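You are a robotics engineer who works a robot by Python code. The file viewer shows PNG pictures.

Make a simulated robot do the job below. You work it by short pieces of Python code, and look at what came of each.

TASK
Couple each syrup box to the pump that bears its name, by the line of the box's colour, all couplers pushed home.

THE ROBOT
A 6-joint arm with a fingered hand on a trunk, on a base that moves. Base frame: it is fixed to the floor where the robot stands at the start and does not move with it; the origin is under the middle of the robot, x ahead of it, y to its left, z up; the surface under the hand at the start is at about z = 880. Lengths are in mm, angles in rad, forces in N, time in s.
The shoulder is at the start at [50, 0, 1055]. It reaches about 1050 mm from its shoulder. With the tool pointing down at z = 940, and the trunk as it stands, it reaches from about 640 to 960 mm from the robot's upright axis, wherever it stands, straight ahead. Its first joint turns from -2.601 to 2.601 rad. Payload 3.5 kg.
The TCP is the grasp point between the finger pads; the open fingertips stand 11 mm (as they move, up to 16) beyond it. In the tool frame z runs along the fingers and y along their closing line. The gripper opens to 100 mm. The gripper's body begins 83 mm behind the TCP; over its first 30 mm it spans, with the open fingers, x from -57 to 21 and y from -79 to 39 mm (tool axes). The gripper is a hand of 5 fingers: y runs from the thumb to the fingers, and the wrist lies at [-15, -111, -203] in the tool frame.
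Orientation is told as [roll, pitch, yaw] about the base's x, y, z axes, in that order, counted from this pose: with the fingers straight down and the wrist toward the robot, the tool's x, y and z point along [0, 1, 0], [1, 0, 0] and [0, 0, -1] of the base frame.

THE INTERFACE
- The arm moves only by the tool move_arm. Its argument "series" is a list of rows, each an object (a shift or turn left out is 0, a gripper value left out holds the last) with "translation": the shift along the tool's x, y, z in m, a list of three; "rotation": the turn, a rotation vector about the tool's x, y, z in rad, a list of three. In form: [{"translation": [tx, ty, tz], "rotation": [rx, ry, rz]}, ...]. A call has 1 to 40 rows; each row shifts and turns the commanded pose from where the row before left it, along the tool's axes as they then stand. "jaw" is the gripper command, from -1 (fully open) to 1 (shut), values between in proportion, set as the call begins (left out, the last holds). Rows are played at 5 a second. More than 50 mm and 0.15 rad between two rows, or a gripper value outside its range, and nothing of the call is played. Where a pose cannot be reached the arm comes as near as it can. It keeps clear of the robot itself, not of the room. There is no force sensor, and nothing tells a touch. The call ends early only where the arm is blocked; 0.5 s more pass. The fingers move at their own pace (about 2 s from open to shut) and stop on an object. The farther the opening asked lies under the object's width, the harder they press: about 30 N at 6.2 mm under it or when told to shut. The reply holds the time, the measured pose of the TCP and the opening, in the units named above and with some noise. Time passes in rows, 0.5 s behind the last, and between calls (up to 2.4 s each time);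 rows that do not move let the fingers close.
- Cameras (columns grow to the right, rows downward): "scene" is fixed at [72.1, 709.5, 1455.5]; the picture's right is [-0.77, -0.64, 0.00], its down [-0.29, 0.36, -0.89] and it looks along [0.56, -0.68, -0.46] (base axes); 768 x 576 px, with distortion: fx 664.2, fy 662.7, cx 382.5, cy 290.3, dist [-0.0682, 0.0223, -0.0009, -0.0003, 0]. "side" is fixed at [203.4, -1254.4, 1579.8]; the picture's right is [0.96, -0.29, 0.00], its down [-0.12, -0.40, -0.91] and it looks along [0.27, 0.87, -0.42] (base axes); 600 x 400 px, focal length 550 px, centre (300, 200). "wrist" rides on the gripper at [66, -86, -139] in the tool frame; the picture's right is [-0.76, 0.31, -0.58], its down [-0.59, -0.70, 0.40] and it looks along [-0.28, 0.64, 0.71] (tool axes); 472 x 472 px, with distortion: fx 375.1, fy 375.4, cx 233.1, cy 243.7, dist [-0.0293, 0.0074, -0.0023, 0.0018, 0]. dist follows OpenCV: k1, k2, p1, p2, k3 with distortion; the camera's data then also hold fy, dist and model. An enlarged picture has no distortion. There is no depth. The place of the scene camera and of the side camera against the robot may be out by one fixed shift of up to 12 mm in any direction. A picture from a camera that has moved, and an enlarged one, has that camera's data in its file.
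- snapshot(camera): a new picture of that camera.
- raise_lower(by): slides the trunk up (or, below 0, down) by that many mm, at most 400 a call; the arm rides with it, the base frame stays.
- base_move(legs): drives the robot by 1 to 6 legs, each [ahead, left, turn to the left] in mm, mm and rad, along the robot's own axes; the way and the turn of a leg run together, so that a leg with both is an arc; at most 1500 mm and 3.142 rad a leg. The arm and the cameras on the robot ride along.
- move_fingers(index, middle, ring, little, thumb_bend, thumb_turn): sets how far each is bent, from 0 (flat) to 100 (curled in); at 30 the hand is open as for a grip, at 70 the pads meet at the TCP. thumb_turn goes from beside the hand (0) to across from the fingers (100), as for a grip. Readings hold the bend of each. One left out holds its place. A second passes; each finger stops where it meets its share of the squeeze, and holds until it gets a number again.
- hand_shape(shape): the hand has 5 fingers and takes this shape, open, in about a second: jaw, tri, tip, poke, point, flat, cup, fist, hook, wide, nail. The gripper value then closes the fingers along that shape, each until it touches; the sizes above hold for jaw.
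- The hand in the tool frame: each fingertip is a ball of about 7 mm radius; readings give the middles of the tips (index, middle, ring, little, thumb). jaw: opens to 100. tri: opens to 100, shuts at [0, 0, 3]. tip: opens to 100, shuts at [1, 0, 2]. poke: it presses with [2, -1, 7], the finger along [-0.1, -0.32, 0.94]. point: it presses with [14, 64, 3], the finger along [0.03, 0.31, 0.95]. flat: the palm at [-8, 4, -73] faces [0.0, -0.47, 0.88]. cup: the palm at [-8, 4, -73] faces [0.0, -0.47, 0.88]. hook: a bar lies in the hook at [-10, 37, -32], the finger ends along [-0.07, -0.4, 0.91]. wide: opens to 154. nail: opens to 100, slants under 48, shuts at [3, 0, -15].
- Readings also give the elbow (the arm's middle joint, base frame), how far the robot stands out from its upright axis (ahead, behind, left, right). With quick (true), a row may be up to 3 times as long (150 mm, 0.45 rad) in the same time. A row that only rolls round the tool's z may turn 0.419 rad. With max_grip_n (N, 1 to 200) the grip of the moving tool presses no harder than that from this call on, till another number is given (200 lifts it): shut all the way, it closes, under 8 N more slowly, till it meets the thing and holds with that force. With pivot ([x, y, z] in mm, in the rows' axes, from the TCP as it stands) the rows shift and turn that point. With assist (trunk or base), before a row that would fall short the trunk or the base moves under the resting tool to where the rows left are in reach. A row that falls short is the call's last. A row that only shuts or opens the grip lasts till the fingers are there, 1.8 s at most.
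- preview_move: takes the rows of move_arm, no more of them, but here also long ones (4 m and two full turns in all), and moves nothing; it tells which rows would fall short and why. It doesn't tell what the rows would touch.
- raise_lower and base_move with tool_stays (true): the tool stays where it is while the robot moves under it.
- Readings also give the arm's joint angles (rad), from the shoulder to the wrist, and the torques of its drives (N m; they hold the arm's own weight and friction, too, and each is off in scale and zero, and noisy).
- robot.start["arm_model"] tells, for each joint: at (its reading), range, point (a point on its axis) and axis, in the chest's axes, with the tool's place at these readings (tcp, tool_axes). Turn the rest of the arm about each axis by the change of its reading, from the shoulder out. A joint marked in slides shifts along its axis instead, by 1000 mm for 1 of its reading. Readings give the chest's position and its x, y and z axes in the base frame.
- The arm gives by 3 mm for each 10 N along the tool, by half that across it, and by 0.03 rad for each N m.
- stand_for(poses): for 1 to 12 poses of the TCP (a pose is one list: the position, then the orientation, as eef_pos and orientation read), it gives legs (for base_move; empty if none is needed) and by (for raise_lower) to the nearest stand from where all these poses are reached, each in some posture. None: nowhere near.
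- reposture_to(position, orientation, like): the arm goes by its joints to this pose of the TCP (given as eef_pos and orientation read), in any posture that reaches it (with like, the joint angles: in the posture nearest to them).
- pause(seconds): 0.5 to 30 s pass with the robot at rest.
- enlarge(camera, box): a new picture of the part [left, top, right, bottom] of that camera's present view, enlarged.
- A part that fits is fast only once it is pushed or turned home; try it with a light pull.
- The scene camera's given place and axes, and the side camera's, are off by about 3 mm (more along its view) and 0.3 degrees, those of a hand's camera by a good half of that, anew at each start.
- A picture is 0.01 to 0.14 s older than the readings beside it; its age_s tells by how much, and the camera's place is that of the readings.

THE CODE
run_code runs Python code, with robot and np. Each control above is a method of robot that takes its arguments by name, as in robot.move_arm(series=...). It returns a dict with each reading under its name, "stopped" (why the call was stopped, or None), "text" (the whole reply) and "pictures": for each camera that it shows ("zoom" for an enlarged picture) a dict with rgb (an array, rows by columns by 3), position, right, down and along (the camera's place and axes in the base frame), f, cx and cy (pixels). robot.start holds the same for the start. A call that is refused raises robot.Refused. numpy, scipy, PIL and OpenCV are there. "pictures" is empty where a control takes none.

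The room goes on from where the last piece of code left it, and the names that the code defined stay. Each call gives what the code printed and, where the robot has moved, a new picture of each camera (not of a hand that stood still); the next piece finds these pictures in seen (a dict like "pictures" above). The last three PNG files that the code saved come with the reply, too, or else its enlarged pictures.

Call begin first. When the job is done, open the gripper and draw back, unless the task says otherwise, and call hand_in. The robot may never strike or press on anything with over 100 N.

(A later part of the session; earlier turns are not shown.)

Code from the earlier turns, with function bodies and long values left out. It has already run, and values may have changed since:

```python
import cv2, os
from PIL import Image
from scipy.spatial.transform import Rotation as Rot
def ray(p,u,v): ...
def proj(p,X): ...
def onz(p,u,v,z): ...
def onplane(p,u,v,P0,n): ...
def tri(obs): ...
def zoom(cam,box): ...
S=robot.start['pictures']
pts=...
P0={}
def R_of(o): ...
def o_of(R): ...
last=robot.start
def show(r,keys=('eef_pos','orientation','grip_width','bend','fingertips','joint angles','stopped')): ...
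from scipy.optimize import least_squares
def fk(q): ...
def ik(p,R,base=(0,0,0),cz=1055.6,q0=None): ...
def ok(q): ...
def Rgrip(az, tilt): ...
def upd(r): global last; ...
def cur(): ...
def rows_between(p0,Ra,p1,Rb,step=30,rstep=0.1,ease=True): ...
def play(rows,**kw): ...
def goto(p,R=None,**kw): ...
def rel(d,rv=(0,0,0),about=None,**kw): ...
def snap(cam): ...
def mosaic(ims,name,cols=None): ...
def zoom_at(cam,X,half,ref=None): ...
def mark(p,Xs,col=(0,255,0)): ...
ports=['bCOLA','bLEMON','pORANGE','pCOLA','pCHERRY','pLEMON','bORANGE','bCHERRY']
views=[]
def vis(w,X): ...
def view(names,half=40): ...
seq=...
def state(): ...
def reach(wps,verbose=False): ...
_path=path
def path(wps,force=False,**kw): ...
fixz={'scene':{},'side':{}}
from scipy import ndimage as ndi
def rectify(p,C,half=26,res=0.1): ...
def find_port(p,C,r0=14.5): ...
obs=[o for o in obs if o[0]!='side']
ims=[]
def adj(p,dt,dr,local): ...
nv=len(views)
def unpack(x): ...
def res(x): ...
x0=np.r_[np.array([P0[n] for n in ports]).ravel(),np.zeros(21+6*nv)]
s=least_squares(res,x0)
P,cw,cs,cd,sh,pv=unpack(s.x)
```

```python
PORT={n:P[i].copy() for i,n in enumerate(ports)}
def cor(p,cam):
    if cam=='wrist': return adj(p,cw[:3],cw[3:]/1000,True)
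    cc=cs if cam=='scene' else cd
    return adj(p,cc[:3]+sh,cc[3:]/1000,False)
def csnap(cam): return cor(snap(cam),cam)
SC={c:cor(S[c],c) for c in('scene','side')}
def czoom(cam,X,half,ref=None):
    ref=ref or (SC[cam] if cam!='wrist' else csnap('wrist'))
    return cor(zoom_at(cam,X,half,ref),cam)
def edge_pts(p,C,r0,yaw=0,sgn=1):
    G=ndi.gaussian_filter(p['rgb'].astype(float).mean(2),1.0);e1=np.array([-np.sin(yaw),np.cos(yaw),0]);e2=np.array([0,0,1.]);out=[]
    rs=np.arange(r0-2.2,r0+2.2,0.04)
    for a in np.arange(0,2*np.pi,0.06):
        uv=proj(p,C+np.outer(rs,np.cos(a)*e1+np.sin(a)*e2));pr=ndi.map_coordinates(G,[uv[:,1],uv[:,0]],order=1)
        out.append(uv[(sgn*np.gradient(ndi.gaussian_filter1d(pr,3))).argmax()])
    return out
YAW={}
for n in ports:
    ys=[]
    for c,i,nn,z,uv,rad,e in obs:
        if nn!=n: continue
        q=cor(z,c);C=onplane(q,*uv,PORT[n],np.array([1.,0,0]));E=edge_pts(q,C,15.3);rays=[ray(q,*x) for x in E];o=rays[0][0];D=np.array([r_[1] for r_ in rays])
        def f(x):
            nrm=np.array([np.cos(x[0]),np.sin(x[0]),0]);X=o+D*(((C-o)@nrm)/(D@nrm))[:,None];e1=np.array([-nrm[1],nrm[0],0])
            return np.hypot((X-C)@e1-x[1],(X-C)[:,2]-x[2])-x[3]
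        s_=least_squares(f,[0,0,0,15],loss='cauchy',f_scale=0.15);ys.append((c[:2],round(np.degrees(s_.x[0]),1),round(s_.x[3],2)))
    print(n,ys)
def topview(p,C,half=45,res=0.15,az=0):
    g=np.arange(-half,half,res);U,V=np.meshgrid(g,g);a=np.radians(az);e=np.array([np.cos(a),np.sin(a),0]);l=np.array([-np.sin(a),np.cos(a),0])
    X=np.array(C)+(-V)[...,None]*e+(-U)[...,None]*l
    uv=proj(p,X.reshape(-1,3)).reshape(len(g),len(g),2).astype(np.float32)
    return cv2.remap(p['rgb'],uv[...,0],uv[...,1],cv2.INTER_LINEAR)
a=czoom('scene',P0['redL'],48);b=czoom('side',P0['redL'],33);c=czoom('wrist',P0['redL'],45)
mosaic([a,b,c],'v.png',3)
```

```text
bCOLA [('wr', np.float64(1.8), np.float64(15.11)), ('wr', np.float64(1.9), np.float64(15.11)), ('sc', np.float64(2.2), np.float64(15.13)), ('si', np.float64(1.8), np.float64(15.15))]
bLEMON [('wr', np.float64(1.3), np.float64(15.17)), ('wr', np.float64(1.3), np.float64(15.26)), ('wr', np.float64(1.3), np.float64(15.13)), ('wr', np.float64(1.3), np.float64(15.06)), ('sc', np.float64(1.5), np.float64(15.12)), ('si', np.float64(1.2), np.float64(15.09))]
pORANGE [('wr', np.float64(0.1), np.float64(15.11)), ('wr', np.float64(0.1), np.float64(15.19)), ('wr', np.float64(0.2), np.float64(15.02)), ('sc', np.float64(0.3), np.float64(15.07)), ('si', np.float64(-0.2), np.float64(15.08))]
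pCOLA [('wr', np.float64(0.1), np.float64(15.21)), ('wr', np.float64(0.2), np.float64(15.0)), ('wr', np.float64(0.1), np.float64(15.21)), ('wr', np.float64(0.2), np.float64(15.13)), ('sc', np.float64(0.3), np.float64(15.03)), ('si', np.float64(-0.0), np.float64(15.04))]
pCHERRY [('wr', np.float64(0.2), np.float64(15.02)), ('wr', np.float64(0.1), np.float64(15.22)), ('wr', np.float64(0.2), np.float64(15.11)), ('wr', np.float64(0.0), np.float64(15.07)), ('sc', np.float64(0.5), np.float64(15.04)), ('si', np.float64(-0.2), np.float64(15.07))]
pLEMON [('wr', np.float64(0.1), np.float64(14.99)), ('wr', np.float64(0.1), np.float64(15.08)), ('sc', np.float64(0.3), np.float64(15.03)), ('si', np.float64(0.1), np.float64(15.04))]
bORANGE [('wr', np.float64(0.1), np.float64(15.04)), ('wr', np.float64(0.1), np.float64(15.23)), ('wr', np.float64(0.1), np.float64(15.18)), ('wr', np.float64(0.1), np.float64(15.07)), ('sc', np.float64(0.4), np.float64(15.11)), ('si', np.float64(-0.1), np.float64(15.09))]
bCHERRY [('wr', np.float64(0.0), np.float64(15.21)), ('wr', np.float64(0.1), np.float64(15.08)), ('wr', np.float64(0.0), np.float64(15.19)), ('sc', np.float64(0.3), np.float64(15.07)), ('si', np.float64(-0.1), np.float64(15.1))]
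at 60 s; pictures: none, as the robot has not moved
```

View /workdir/runs/start0/v.png

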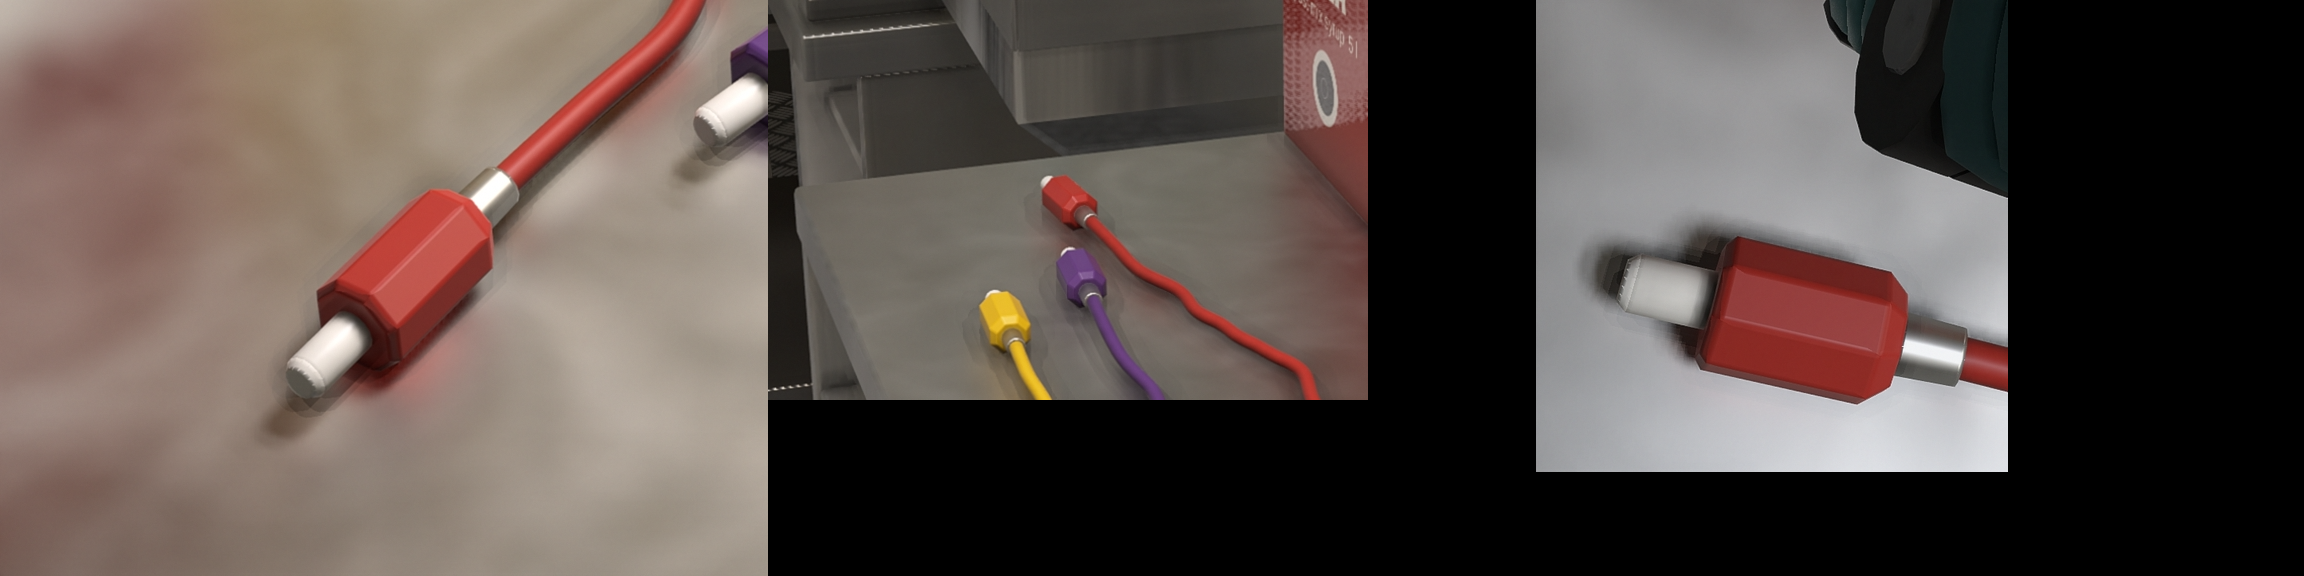

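```python
YAW={n:0.1 for n in ports};YAW['bCOLA']=1.85;YAW['bLEMON']=1.3
tip,e=tri([(a,304,378),(c,86,283)]);print(tip,e)
fe,e=tri([(a,506,181),(c,426,357),(b,323,219)]);print(fe,e,np.linalg.norm(tip-fe))
ax=(tip-fe)/np.linalg.norm(tip-fe);print(ax,np.degrees(np.arctan2(ax[1],ax[0])))
# top facet corners
for ua,uc in [((363,292),(190,269)),((455,207),(355,303))]:
    print(tri([(a,*ua),(c,*uc)]))
az=np.degrees(np.arctan2(ax[1],ax[0]))
im=topview(c,(tip+fe)/2,45,0.1,az)
for k in range(0,900,100): cv2.line(im,(0,k),(20,k),(0,255,0));cv2.line(im,(k,0),(k,20),(0,255,0))
Image.fromarray(im).save('t.png')
```

```text
[549.631 388.813 892.445] [0.16, 0.16]
[559.171 328.261 895.065] [1.36, 1.24, 0.74] 61.35474256702891
[-0.155  0.987 -0.043] 98.95294771109792
(array([555.845, 371.26 , 897.313]), [2.48, 2.48])
(array([562.731, 341.206, 893.272]), [2.08, 2.08])
at 60 s; pictures: t.png
```

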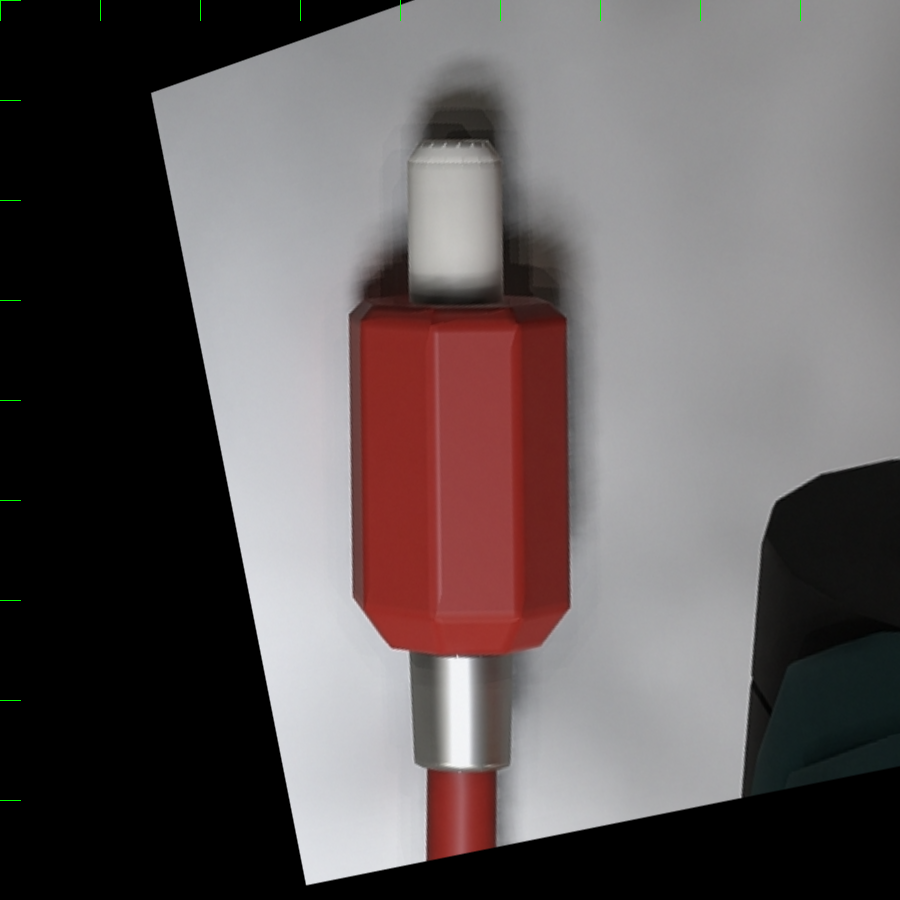

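```python
from scipy.spatial import ConvexHull
DIM=dict(R=11.0,rs=4.6,L=16.0,B=35.0)
def rings(spec,n,ph):
    a=np.arange(n)*2*np.pi/n+ph
    return np.concatenate([np.stack([np.full(n,x),r*np.cos(a),r*np.sin(a)],1) for x,r in spec])
def parts():
    D=DIM
    return {'stem':rings([(D['L'],D['rs']-1.3),(D['L']-1.6,D['rs']),(0,D['rs'])],40,0),
     'body':rings([(0,D['R']-1.5),(-1.5,D['R']),(-D['B']+4.5,D['R']),(-D['B'],D['R']-3.2)],8,np.pi/8),
     'fer':rings([(-D['B'],5.1),(-D['B']-11.3,4.8)],32,0)}
def Rc_of(az,el=0,roll=0): return Rot.from_euler('ZYX',[az,-el,roll],degrees=True).as_matrix()
def ang_of(Rc):
    e=Rot.from_matrix(Rc).as_euler('ZYX',degrees=True);return np.array([e[0],-e[1],e[2]])
def silhouette(p,F,Rc,spacing=0.7):
    PP=parts();H={};out=[]
    for k,V in PP.items():
        uv=proj(p,F+V@Rc.T);h=ConvexHull(uv);H[k]=(uv,h.vertices)
    sc=p['f']/np.dot(F-p['position'],p['along'])
    for k,V in PP.items():
        uv,vs=H[k];cen=uv.mean(0)
        for i,j in zip(vs,np.roll(vs,-1)):
            d=uv[j]-uv[i];L=np.linalg.norm(d)
            if L<1e-6: continue
            nn=np.array([d[1],-d[0]])/L
            if nn@(uv[i]-cen)<0: nn=-nn
            m=max(1,int(round(L/sc/spacing)))
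            if k=='body': m=max(1,m//2)
            for t in (np.arange(m)+.5)/m:
                x=uv[i]+t*d;X=V[i]+t*(V[j]-V[i])
                if k=='stem' and X[0]<0.3: continue
                if k=='fer' and (X[0]>-DIM['B']-0.3 or X[0]<-DIM['B']-11): continue
                hid=False
                for k2 in H:
                    if k2==k: continue
                    if cv2.pointPolygonTest(H[k2][0][H[k2][1]].astype(np.float32),(float(x[0]),float(x[1])),True)>-0.5*sc:
                        # the nearer part keeps its outline
                        d1=np.dot(F+Rc@PP[k].mean(0)-p['position'],Rc[:,0]);front=np.dot(p['position']-F,Rc[:,0])>0
                        order={'stem':2,'body':1,'fer':0}
                        if (order[k2]>order[k])==front: hid=True
                if not hid: out.append((k,X,x,nn))
    return out,sc
def isfinger(rgb):
    r,g,b=rgb.astype(float).T
    return ((g>r*1.12+3)&(b>r*1.12+3))|(np.maximum(np.maximum(r,g),b)<38)
def fit_coupler(pics,F,Rc,search=(3,2,1.2,0.7,0.5),prior=(3,6),skip=(),w=None):
    F=np.array(F,float);F0=F.copy();Rc0=Rc.copy();used=None
    Ls=[ndi.gaussian_filter(cv2.cvtColor(p['rgb'],cv2.COLOR_RGB2LAB).astype(float),(1,1,0)) for p in pics]
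    for sr in search:
        M=[]
        for pi,(p,Lab) in enumerate(zip(pics,Ls)):
            sil,sc=silhouette(p,F,Rc);Hh,Ww=Lab.shape[:2];ts=np.arange(-sr*sc-2,sr*sc+2.01,0.5);m=[]
            for k,X,x,nn in sil:
                if k in skip: continue
                pts=x+ts[:,None]*nn
                if pts.min()<1 or pts[:,0].max()>Ww-2 or pts[:,1].max()>Hh-2: continue
                pr=np.stack([ndi.map_coordinates(Lab[...,c_],[pts[:,1],pts[:,0]],order=1) for c_ in range(3)],1)
                gd=np.gradient(pr,axis=0)*([0.5,2,2] if k=='body' else [1,1,1]);g=np.linalg.norm(gd,axis=1)*np.exp(-0.5*(ts/(sr*sc*1.1))**2)
                j=g.argmax()
                if j in(0,len(g)-1) or g[j]<0.9: continue
                xi=np.clip(np.round([pts[j]-nn*max(3,0.8*sc),pts[j]+nn*max(3,0.6*sc),x-nn*max(3,0.8*sc)]).astype(int),0,[Ww-1,Hh-1])
                fg=isfinger(p['rgb'][xi[:,1],xi[:,0]])
                if fg[0] or fg[2] or (k!='stem' and fg[1] and abs(ts[j])>0.5*sc): continue
                m.append((X,pts[j],nn))
            M.append((p,sc,[np.array(v) for v in zip(*m)] if m else None))
        def f(x):
            Fn=F+x[:3];Rn=Rot.from_rotvec(np.radians(x[3:])).as_matrix()@Rc;r=[]
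            for pi,(p,sc,m) in enumerate(M):
                if m is None: continue
                r.append(((proj(p,Fn+m[0]@Rn.T).reshape(-1,2)-m[1])*m[2]).sum(1)/sc)
            r=np.concatenate(r);c_=max(0.15,sr/5);r=np.sign(r)*np.sqrt(np.log1p((r/c_)**2))*0.6
            return np.r_[r,(Fn-F0)/prior[0],np.degrees(Rot.from_matrix(Rn@Rc0.T).as_rotvec())/prior[1]]
        s=least_squares(f,np.zeros(6),diff_step=None,x_scale=1.0);F=F+s.x[:3];Rc=Rot.from_rotvec(np.radians(s.x[3:])).as_matrix()@Rc
    ims=[]
    for p,sc,m in M:
        im=draw(p,F,Rc)
        ims.append(im)
    print('fit F',F.round(2),'az/el/roll',ang_of(Rc).round(1),'n',[0 if m is None else len(m[0]) for _,_,m in M])
    return F,Rc,ims
def draw(p,F,Rc):
    im=np.ascontiguousarray(p['rgb']).copy()
    for k,X,x,nn in silhouette(p,F,Rc)[0]: cv2.circle(im,(int(round(x[0]*8)),int(round(x[1]*8))),8,(0,255,0),-1,cv2.LINE_AA,3)
    return im
F,Rc,ims=fit_coupler([a,b,c],tip-16*ax+[0,0,0],Rc_of(99))
mosaic(ims,'v1.png',3)
```

```text
fit F [553.03 373.68 891.22] az/el/roll [99.7 -0.1  1.6] n [146, 73, 164]
at 60 s; pictures: none, as the robot has not moved
```

```python
def mosaic(ims,name,cols=None):
    ims=[i['rgb'] if isinstance(i,dict) else i for i in ims]
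    cols=cols or len(ims);rows=[]
    for k in range(0,len(ims),cols):
        rr=ims[k:k+cols];h=max(i.shape[0] for i in rr)
        rows.append(np.concatenate([np.pad(i,((0,h-i.shape[0]),(0,0),(0,0))) for i in rr],1))
    w=max(r_.shape[1] for r_ in rows)
    M=np.concatenate([np.pad(r_,((0,0),(0,w-r_.shape[1]),(0,0))) for r_ in rows],0)
    s=min(1,1900/max(M.shape[:2]))
    if s<1: M=cv2.resize(M,None,fx=s,fy=s,interpolation=cv2.INTER_AREA)
    Image.fromarray(M).save(name)
mosaic(ims,'v.png',3)
```

```text
at 60 s; pictures: v.png
```

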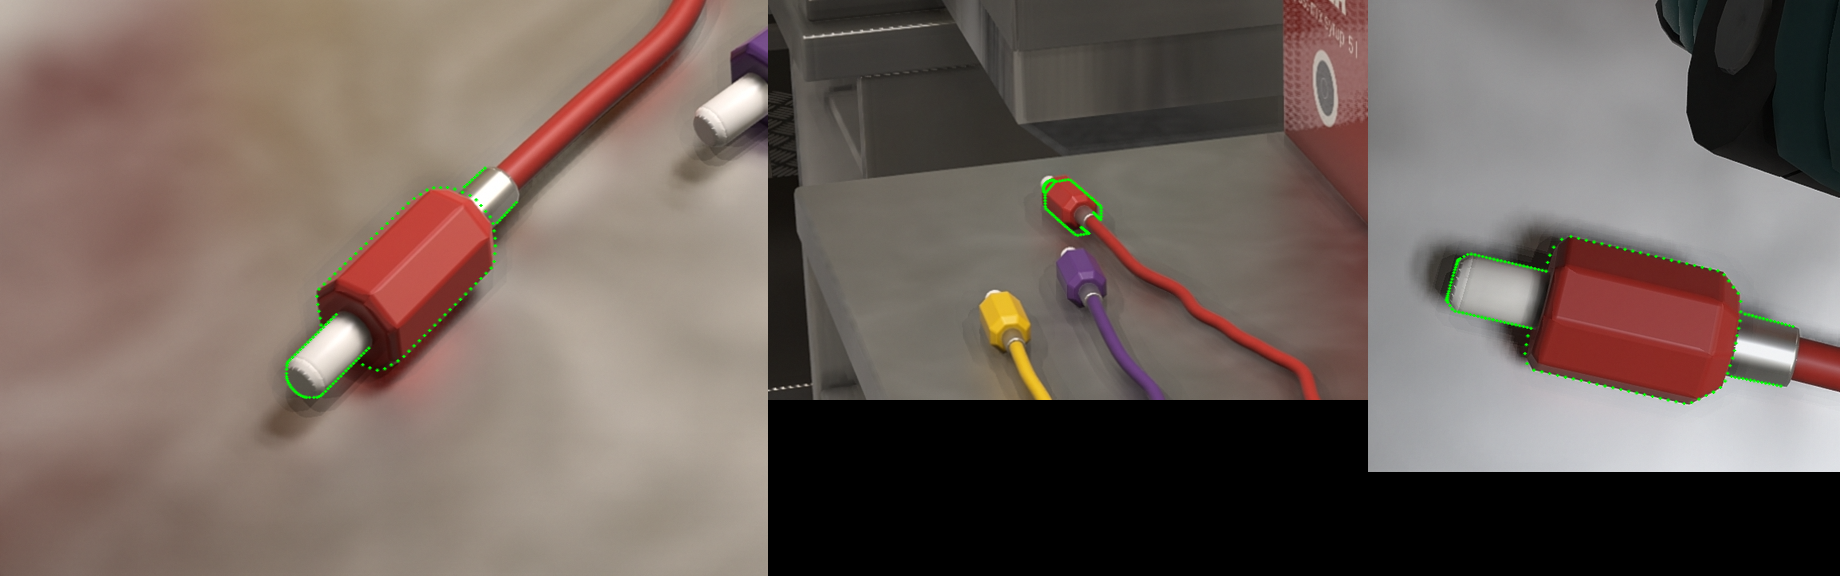

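```python
CP={}
allims=[]
def crop(im,p,X,h=130):
    u,v=proj(p,X);u=int(np.clip(u,h,im.shape[1]-h));v=int(np.clip(v,h,im.shape[0]-h));return im[v-h:v+h,u-h:u+h]
for n,az in [('redL',100),('purL',90),('yelL',90),('oraL',95)]:
    X,e=tri([(cor(p,'scene'),u,v) if i==0 else (cor(p,'side'),u,v) for i,(p,u,v) in enumerate(pts[n])]);print(n,X,e)
    pa=czoom('scene',X,48);pb=czoom('side',X,33);Rc=Rc_of(az)
    F,Rc,ims=fit_coupler([pa,pb],X+17.5*Rc[:,0],Rc,search=(4,3,2,1.2,.8,.6),prior=(3,12));CP[n]=(F,Rc)
    allims+=[crop(ims[0],pa,X,170),crop(cv2.resize(ims[1],None,fx=1,fy=1),pb,X,70).repeat(2,0).repeat(2,1)]
mosaic(allims,'v.png',4)
```

```text
redL [553.801 359.645 894.601] [0.39, 0.39]
fit F [551.57 375.08 893.02] az/el/roll [100.2   0.7   3.3] n [143, 92]
purL [537.39  259.644 894.093] [0.68, 0.68]
fit F [537.66 275.94 893.12] az/el/roll [89.3  1.3  3.6] n [131, 78]
yelL [488.441 218.84  894.731] [0.8, 0.8]
fit F [489.3 234.4 893.1] az/el/roll [89.1  0.9  1.1] n [136, 84]
oraL [681.732 145.019 894.77 ] [0.5, 0.5]
fit F [681.26 160.61 893.58] az/el/roll [93.8  0.7 -0. ] n [134, 94]
at 60 s; pictures: v.png
```

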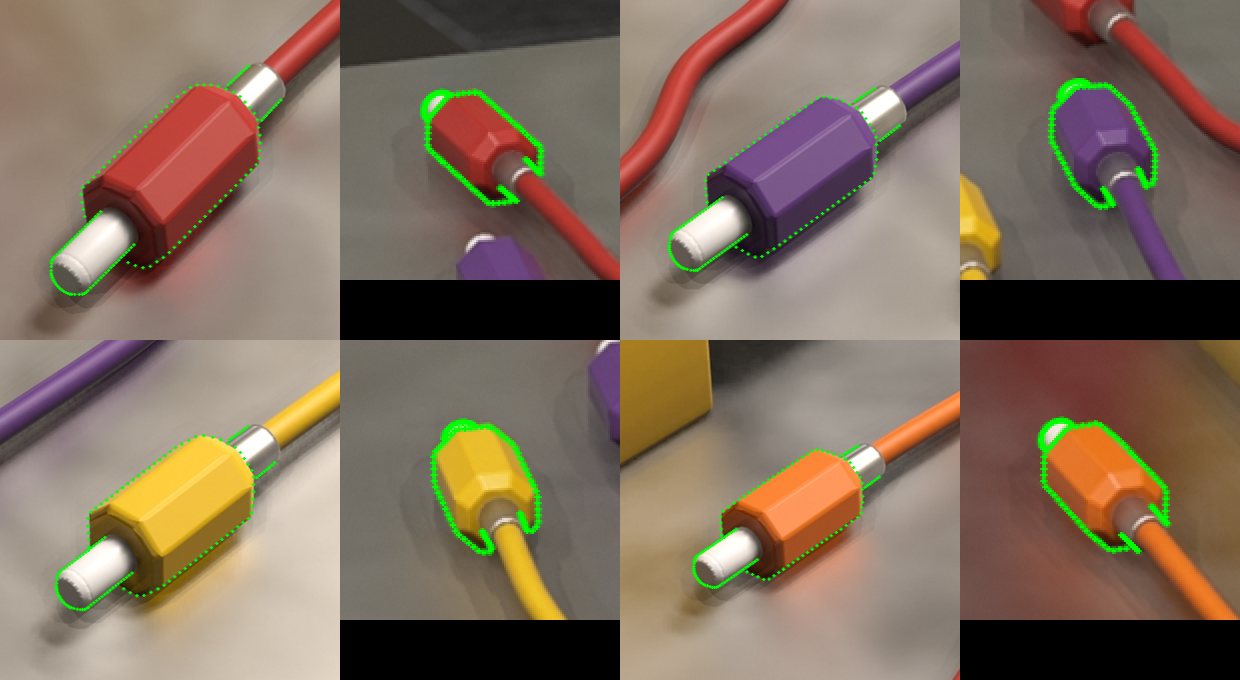

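```python
DIM.update(R=10.82,rs=4.5,B=34.0)
def planview(p,z=887,res=0.8):
    xs=np.arange(780,380,-res);ys=np.arange(520,-620,-res);Y,X=np.meshgrid(ys,xs)
    uv=proj(p,np.stack([X,Y,np.full(X.shape,z)],-1).reshape(-1,3)).reshape(*X.shape,2).astype(np.float32)
    im=cv2.remap(p['rgb'],uv[...,0],uv[...,1],cv2.INTER_CUBIC)
    for x in range(400,780,100):
        r_=int((780-x)/res);cv2.line(im,(0,r_),(im.shape[1],r_),(0,200,200),1);cv2.putText(im,str(x),(2,r_-3),0,0.45,(0,255,0),1)
    for y in range(-600,520,100):
        c_=int((520-y)/res);cv2.line(im,(c_,0),(c_,im.shape[0]),(0,200,200),1);cv2.putText(im,str(y),(c_+2,12),0,0.45,(0,255,0),1)
    return im
mosaic([planview(SC['scene']),planview(SC['side'])],'plan.png',1)
TILT=18;ZAX=893.6
def grasp_pose(F,az,roll=0,fwd=19.0,dz=4.0):
    s=Rc_of(az)[:,0];R=Rot.from_rotvec(s*np.radians(roll)).as_matrix()@Rgrip(az,TILT)
    up=Rot.from_rotvec(s*np.radians(roll)).as_matrix()@np.array([0,0,1.])
    return np.array([F[0],F[1],ZAX])-fwd*s+dz*up,R
F,Rc=CP['redL'];pg,Rg=grasp_pose(F,100.0)
print(pg,reach([(pg,Rg)]))
goto(pg+[0,0,40],Rg,jaw=0.25)
def tips():
    p,R=cur();return p+np.array(last['fingertips'])@R.T
def circles(p,im=None):
    im=np.ascontiguousarray(p['rgb']).copy() if im is None else im
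    for X in tips()[[0,1,4]]:
        u,v=proj(p,X);rad=7*p['f']/np.dot(X-p['position'],p['along']);cv2.circle(im,(int(u),int(v)),int(rad),(255,255,0),1,cv2.LINE_AA)
    return im
def look(X,hw=55,cams=('scene','side','wrist')):
    return [czoom(c_,X,{'scene':48,'side':33,'wrist':hw}[c_]) for c_ in cams]
L=look(pg+[0,0,20],110)
mosaic([circles(p,draw(p,F,Rc)) for p in L],'v.png',3)
```

```text
[554.865 356.372 897.6  ] 0.04
at [554.3 356.  936. ] err [-0.6 -0.4 -1.6] rot err [0.27 0.05 0.08] q [-0.562, 1.429, 0.0, 0.009, 0.009, -0.721, 0.489] w 38.0
at 63 s; pictures: scene, wrist, side, plan.png, v.png
```

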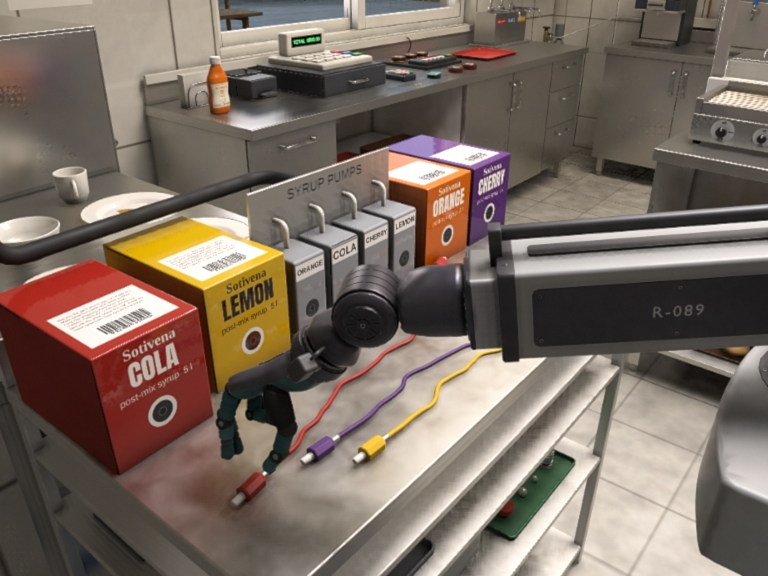

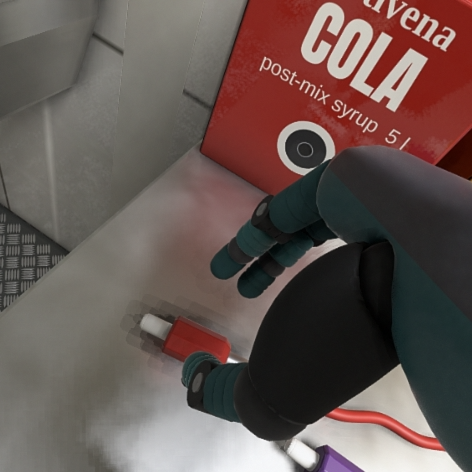

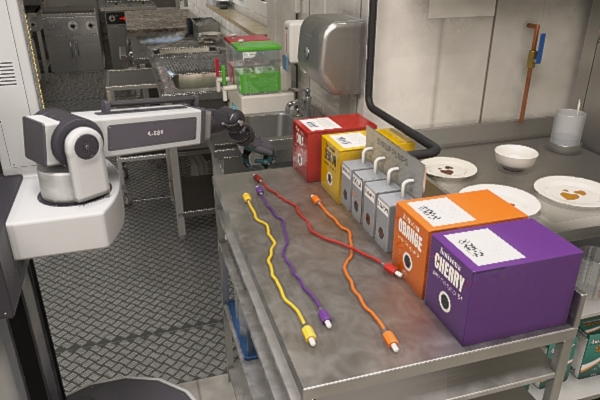

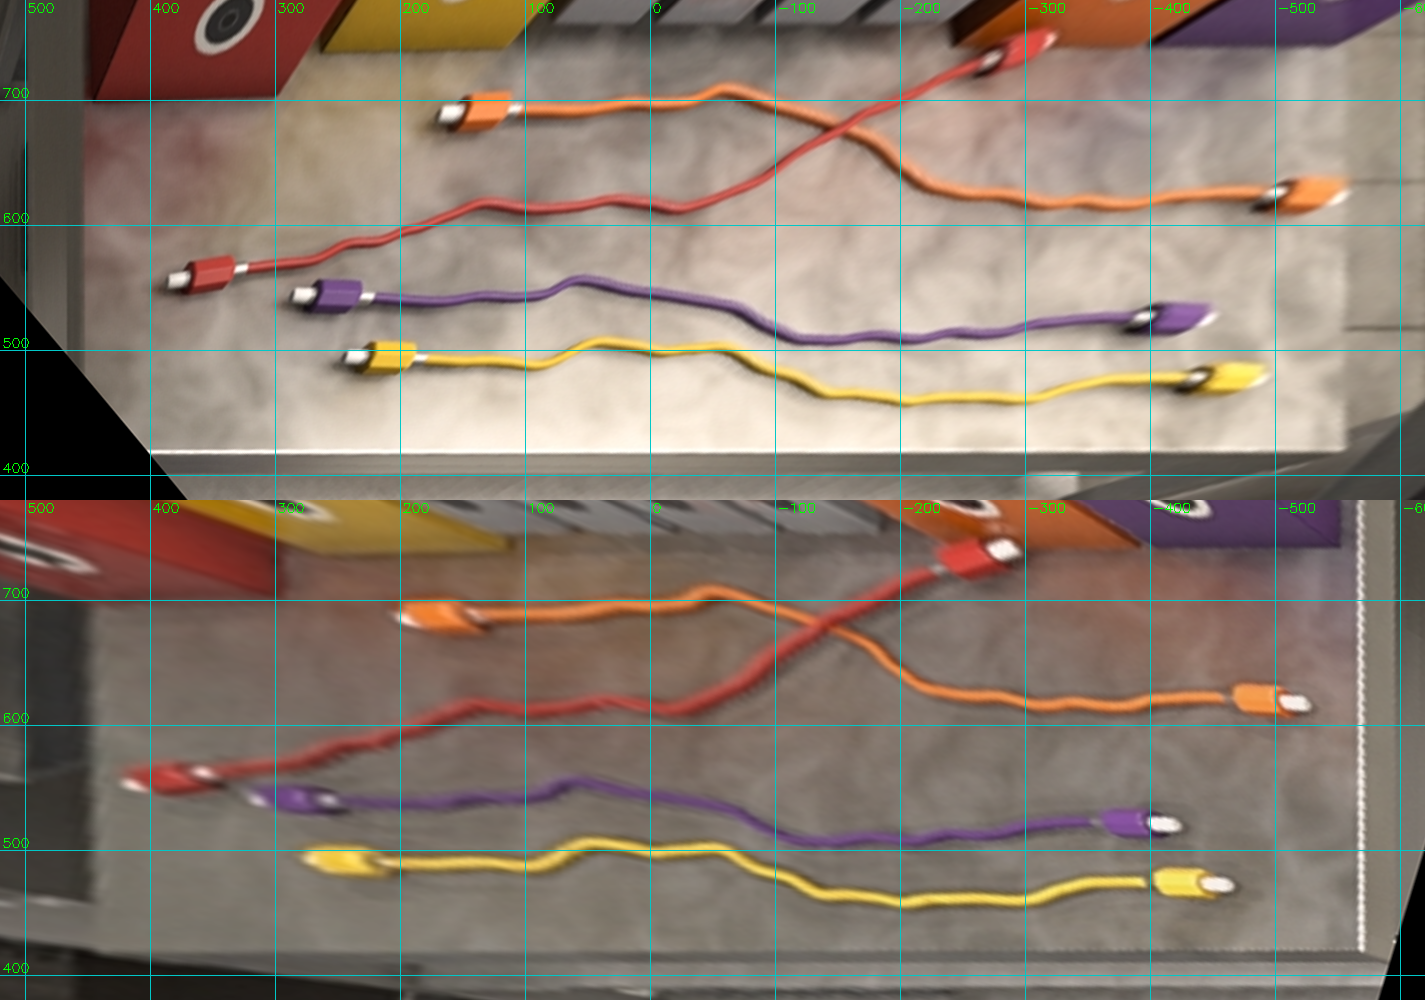

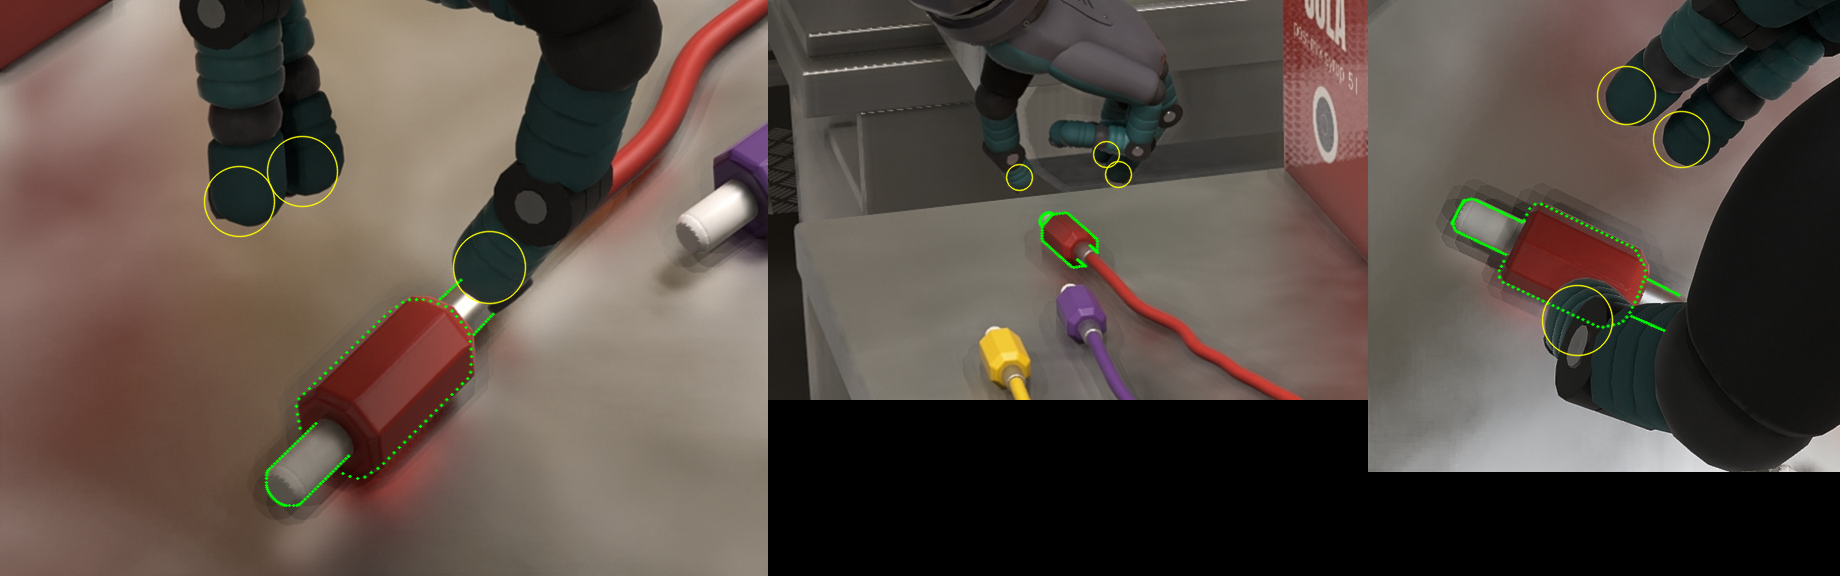

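```python
def step(d,n=1,**kw):
    p,R=cur();t=R.T@np.array(d,float)/1000/n
    return upd(robot.move_arm(series=[{'translation':list(map(float,t))}]*n+[{}],**kw))
def track(p0,p1):
    g0=cv2.cvtColor(p0['rgb'],cv2.COLOR_RGB2GRAY).astype(np.float32);g1=cv2.cvtColor(p1['rgb'],cv2.COLOR_RGB2GRAY).astype(np.float32)
    return g0,g1
def hand_px(ref,tb):
    z=zoom('scene',box);g=cv2.cvtColor(z['rgb'],cv2.COLOR_RGB2GRAY)
    m=cv2.matchTemplate(g,ref,cv2.TM_CCOEFF_NORMED);_,mx,_,loc=cv2.minMaxLoc(m);x,y=loc
    sx=0.5*(m[y,x-1]-m[y,x+1])/(m[y,x-1]-2*m[y,x]+m[y,x+1]);sy=0.5*(m[y-1,x]-m[y+1,x])/(m[y-1,x]-2*m[y,x]+m[y+1,x])
    return np.array([x+sx-tb[0],y+sy-tb[1]])*780/z['f']
u,v=proj(SC['scene'],pg+[0,0,60]);box=[int(u-64),int(v-48),int(u+64),int(v+48)]
z0=zoom('scene',box);u,v=proj(cor(z0,'scene'),tips()[4]+[-10,0,20]);tb=(int(u-45),int(v-45))
ref=cv2.cvtColor(z0['rgb'],cv2.COLOR_RGB2GRAY)[tb[1]:tb[1]+90,tb[0]:tb[0]+90]
acc=np.zeros(3);pz=cur()[0]
for d in [(0,0,5),(0,0,-5),(0,0,5),(0,0,-5),(0,0,1),(0,0,1),(0,0,-1),(0,0,-1),(0,3,0),(0,-3,0),(3,0,0),(-3,0,0),(0,0,0)]:
    step(d);acc+=d
    exp=(proj(z0,pz+acc)-proj(z0,pz))*780/z0['f']
    print(acc,(cur()[0]-pz-acc).round(1),last['orientation'],'seen-exp',(hand_px(ref,tb)-exp).round(2))
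```

```text
[0. 0. 5.] [ 2.4  0.3 -0.9] [0.319, 0.0, 0.176] seen-exp [-1.06 -0.36]
[0. 0. 0.] [1.4 2.4 0. ] [0.319, 0.0, 0.176] seen-exp [-1.21 -0.34]
[0. 0. 5.] [1.1 1.3 1.9] [0.319, 0.0, 0.176] seen-exp [-1.16 -0.87]
[0. 0. 0.] [ 0.7  0.7 -0.2] [0.319, 0.0, 0.176] seen-exp [-0.95 -0.75]
[0. 0. 1.] [ 2.3  0.4 -0.6] [0.319, 0.0, 0.176] seen-exp [-0.97 -0.68]
[0. 0. 2.] [ 0.9 -0.9  0.1] [0.319, 0.0, 0.176] seen-exp [-0.73 -0.72]
[0. 0. 1.] [ 0.9 -0.9  1. ] [0.319, 0.0, 0.176] seen-exp [-0.69 -1.72]
[0. 0. 0.] [1.  1.  1.8] [0.319, 0.0, 0.176] seen-exp [-0.79 -1.46]
[0. 3. 0.] [0.6 0.7 1.9] [0.317, 0.0, 0.176] seen-exp [-0.83 -0.85]
[0. 0. 0.] [ 0.3 -0.9  1.8] [0.319, 0.0, 0.176] seen-exp [-0.46 -1.31]
[3. 0. 0.] [ 0.8 -0.2  0.6] [0.319, 0.0, 0.176] seen-exp [-0.68 -0.77]
[0. 0. 0.] [0.3 0.3 0.7] [0.319, 0.0, 0.176] seen-exp [-0.23 -0.48]
[0. 0. 0.] [0.3 0.3 0.7] [0.319, 0.0, 0.176] seen-exp [-0.17 -0.53]
at 71 s; pictures: scene, wrist, side, 164_zoom.png, 166_zoom.png, 168_zoom.png
```

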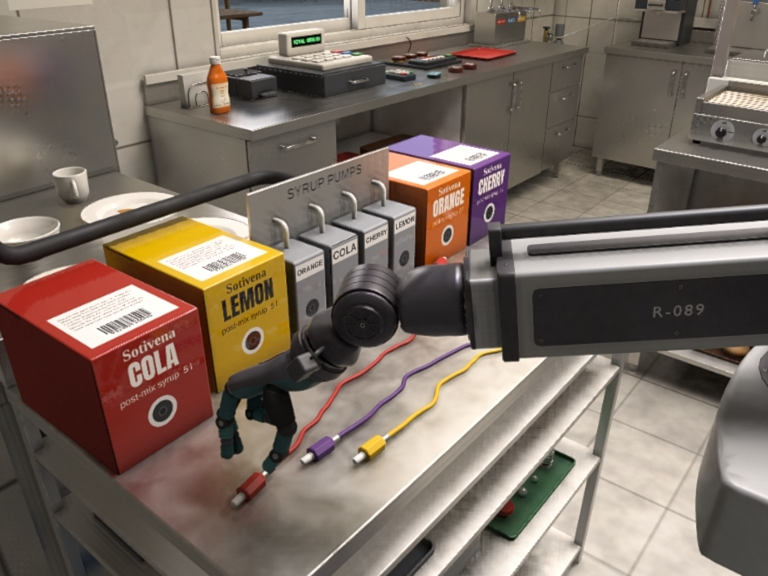

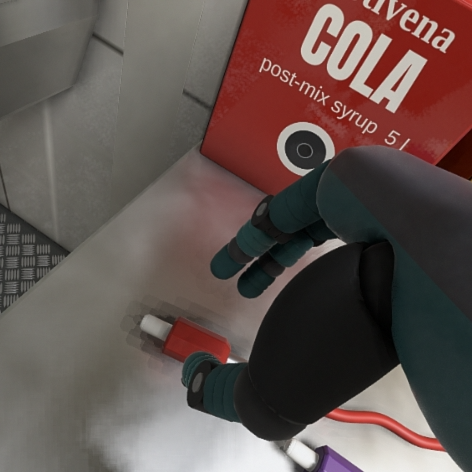

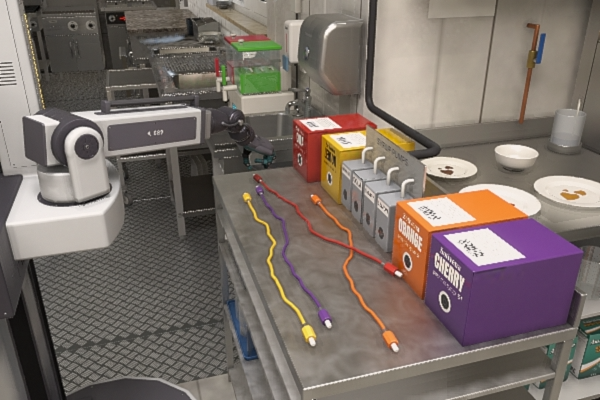

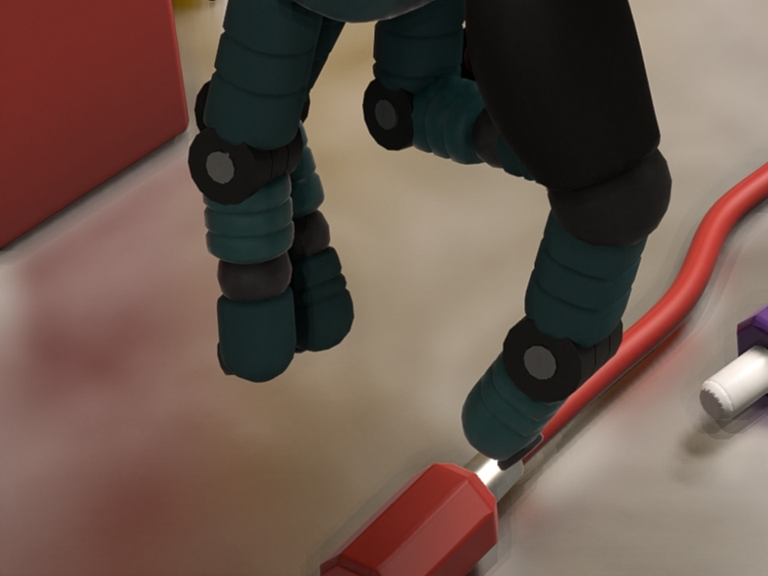

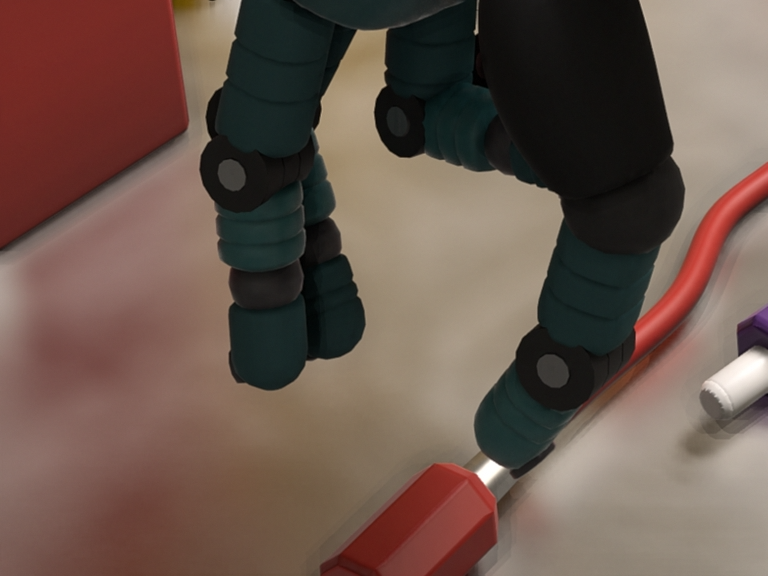

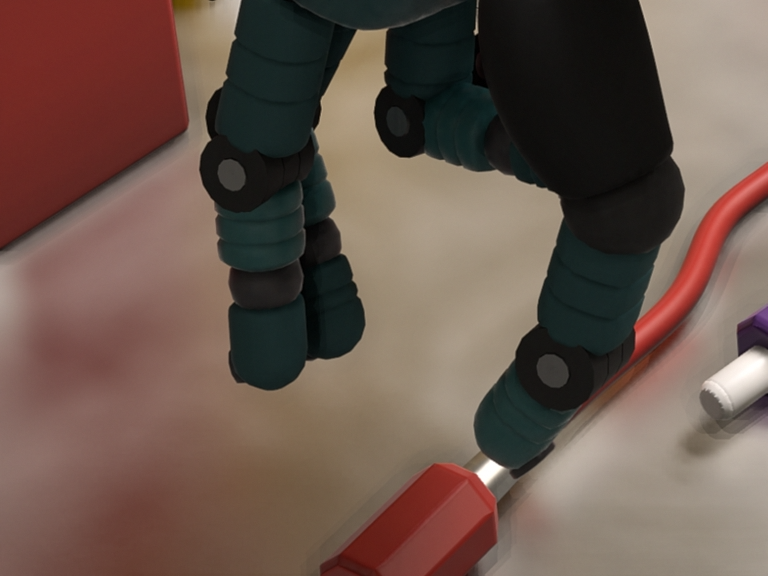

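```python
CMD=[pz+np.array([1.0,0.4,0.6]),cur()[1]]
def sync():
    CMD[0],CMD[1]=cur()
def path(wps,step=30,rstep=0.1,blend=0.3,check=True,hold=1,quiet=False,**kw):
    if check:
        m=reach(wps)
        if m<0.012: reach(wps,True);raise RuntimeError(f'out of reach {m}')
    p0,Ra=CMD;rows=[]
    for p,R in wps:
        p=np.array(p,float);R=Ra if R is None else R
        rows+=rows_between(p0,Ra,p,R,step,rstep);p0,Ra=p,R
    r=play(rows+[{}]*hold,**kw)
    pe,Re=cur();er=Rot.from_matrix(Re@Ra.T).as_rotvec()
    if not quiet: print('at',pe,'err',(pe-p0).round(1),'rot err',np.degrees(er).round(2),'w',last['grip_width'],'tq',last['joint torques'])
    if r.get('stopped') or np.linalg.norm(pe-p0)>12: print('!!',r['text']);sync()
    else: CMD[0]=p0+blend*(pe-p0);CMD[1]=Rot.from_rotvec(er*blend).as_matrix()@Ra
    return r
def rel(d,rv=(0,0,0),about=None,**kw):
    p,R=CMD;Q=Rot.from_rotvec(np.radians(rv)).as_matrix()
    c=p if about is None else np.array(about)
    kw.setdefault('blend',0)
    return goto(c+Q@(p-c)+np.array(d,float),Q@R,**kw)
def tips():
    p,R=CMD;return p+np.array(last['fingertips'])@R.T
goto(pg+[0,0,8],Rg,step=12)
goto(pg+[0,0,0.5],Rg,step=3)
L=look(pg,80)
mosaic([circles(p,draw(p,F,Rc)) for p in L],'v.png',3)
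```

```text
at [556.3 357.4 905.7] err [1.4 1.  0.1] rot err [-0.24 -0.33  0.08] w 38.0 tq [-0.18, 11.15, -0.54, -4.99, 0.22, 0.86, -0.04]
at [553.8 355.8 896.8] err [-1.1 -0.6 -1.3] rot err [-0.24 -0.33  0.08] w 38.0 tq [-1.0, 10.62, -0.78, -5.23, 0.24, 0.75, -0.02]
at 73 s; pictures: scene, wrist, side, v.png
```

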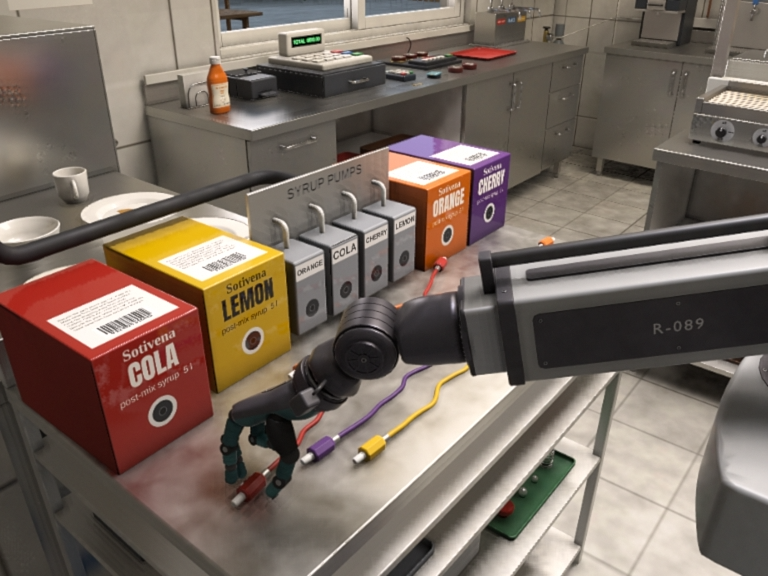

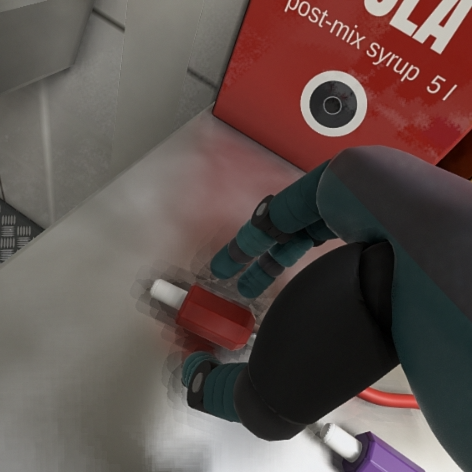

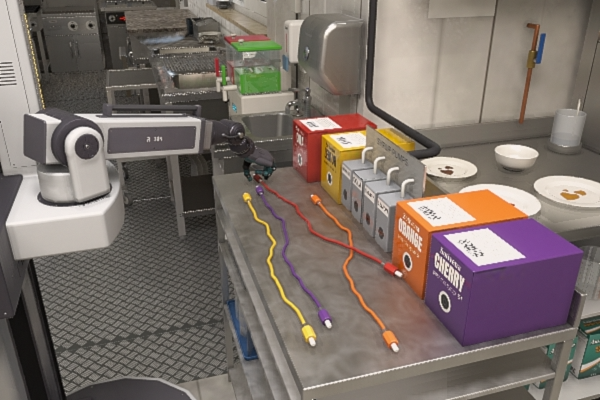

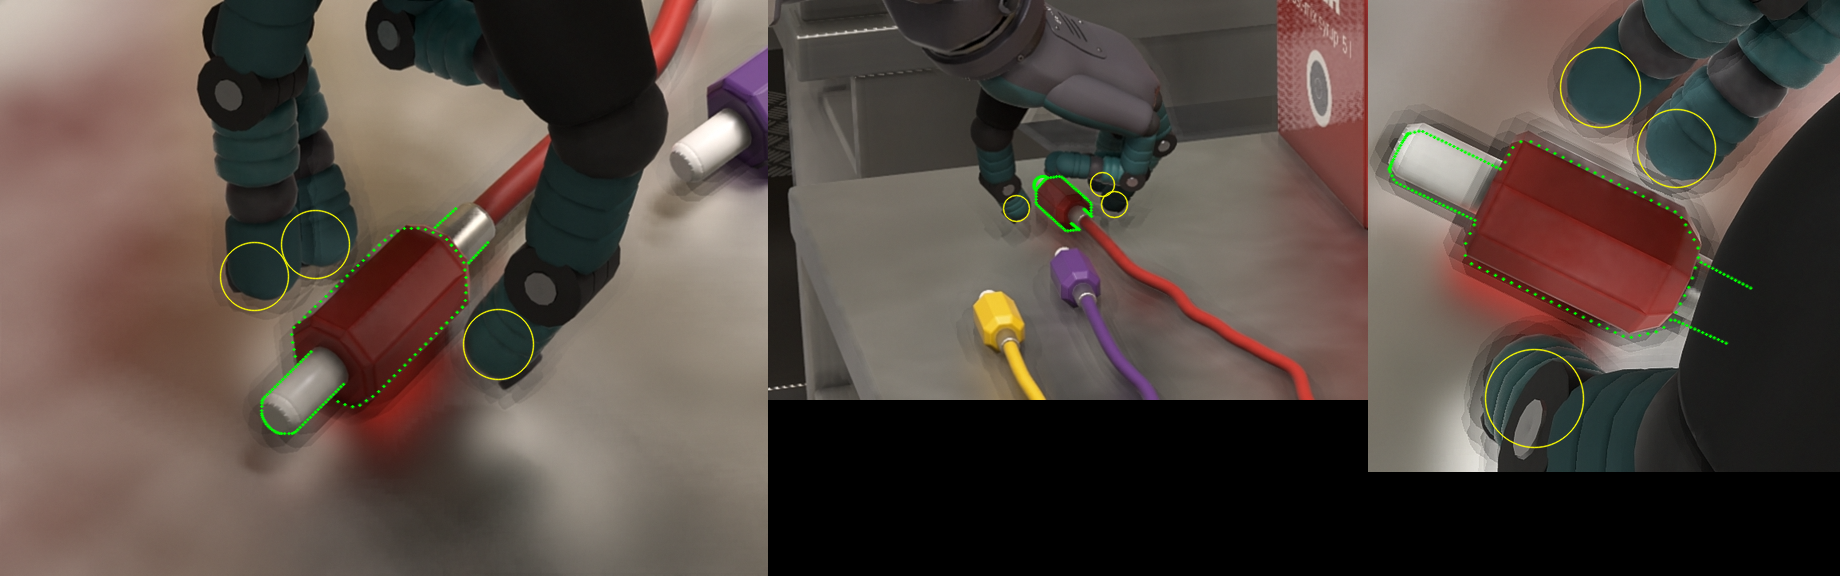

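```python
r=upd(robot.move_arm(series=[{}]*2,jaw=0.55,max_grip_n=10));show(r)
r=upd(robot.move_arm(series=[{}]*4,jaw=1.0,max_grip_n=10));show(r)
L1=look(pg,80)
r=upd(robot.move_arm(series=[{}]*4,jaw=1.0,max_grip_n=30));show(r)
L=look(pg,80)
mosaic([circles(p,draw(p,F,Rc)) for p in L1+L],'v.png',3)
```

```text
eef_pos [553.7, 355.8, 896.8]
  orientation [0.309, -0.005, 0.176]
  grip_width 23.5
  bend [62.0, 62.0, 94.0, 96.0, 60.0, 100.0]
  fingertips [[9.4, 16.4, 4.3], [-9.1, 17.6, 2.5], [-24.7, -16.7, -41.8], [-32.8, -15.8, -48.9], [-0.1, -18.0, 1.9]]
  joint angles [-0.567, 1.354, 0.0, 0.016, -0.007, -0.644, 0.499]
  stopped None
  eef_pos [553.7, 355.8, 896.9]
  orientation [0.309, -0.005, 0.176]
  grip_width 16.5
  bend [65.0, 64.0, 98.0, 100.0, 64.0, 100.0]
  fingertips [[8.6, 14.6, 3.1], [-9.2, 14.7, 4.1], [-23.2, -19.3, -49.0], [-30.5, -18.1, -57.8], [0.2, -14.8, 2.3]]
  joint angles [-0.567, 1.354, 0.0, 0.016, -0.007, -0.644, 0.497]
  stopped None
  eef_pos [555.3, 355.2, 900.3]
  orientation [0.31, -0.006, 0.176]
  grip_width 7.9
  bend [66.0, 64.0, 100.0, 100.0, 64.0, 100.0]
  fingertips [[10.7, 10.8, 2.7], [-8.9, 14.0, 3.4], [-23.3, -19.6, -54.7], [-31.7, -16.5, -62.2], [1.1, -14.2, 2.5]]
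  joint angles [-0.565, 1.356, 0.0, 0.016, -0.005, -0.644, 0.499]
  stopped None
at 77 s; pictures: scene, wrist, side, v.png
```

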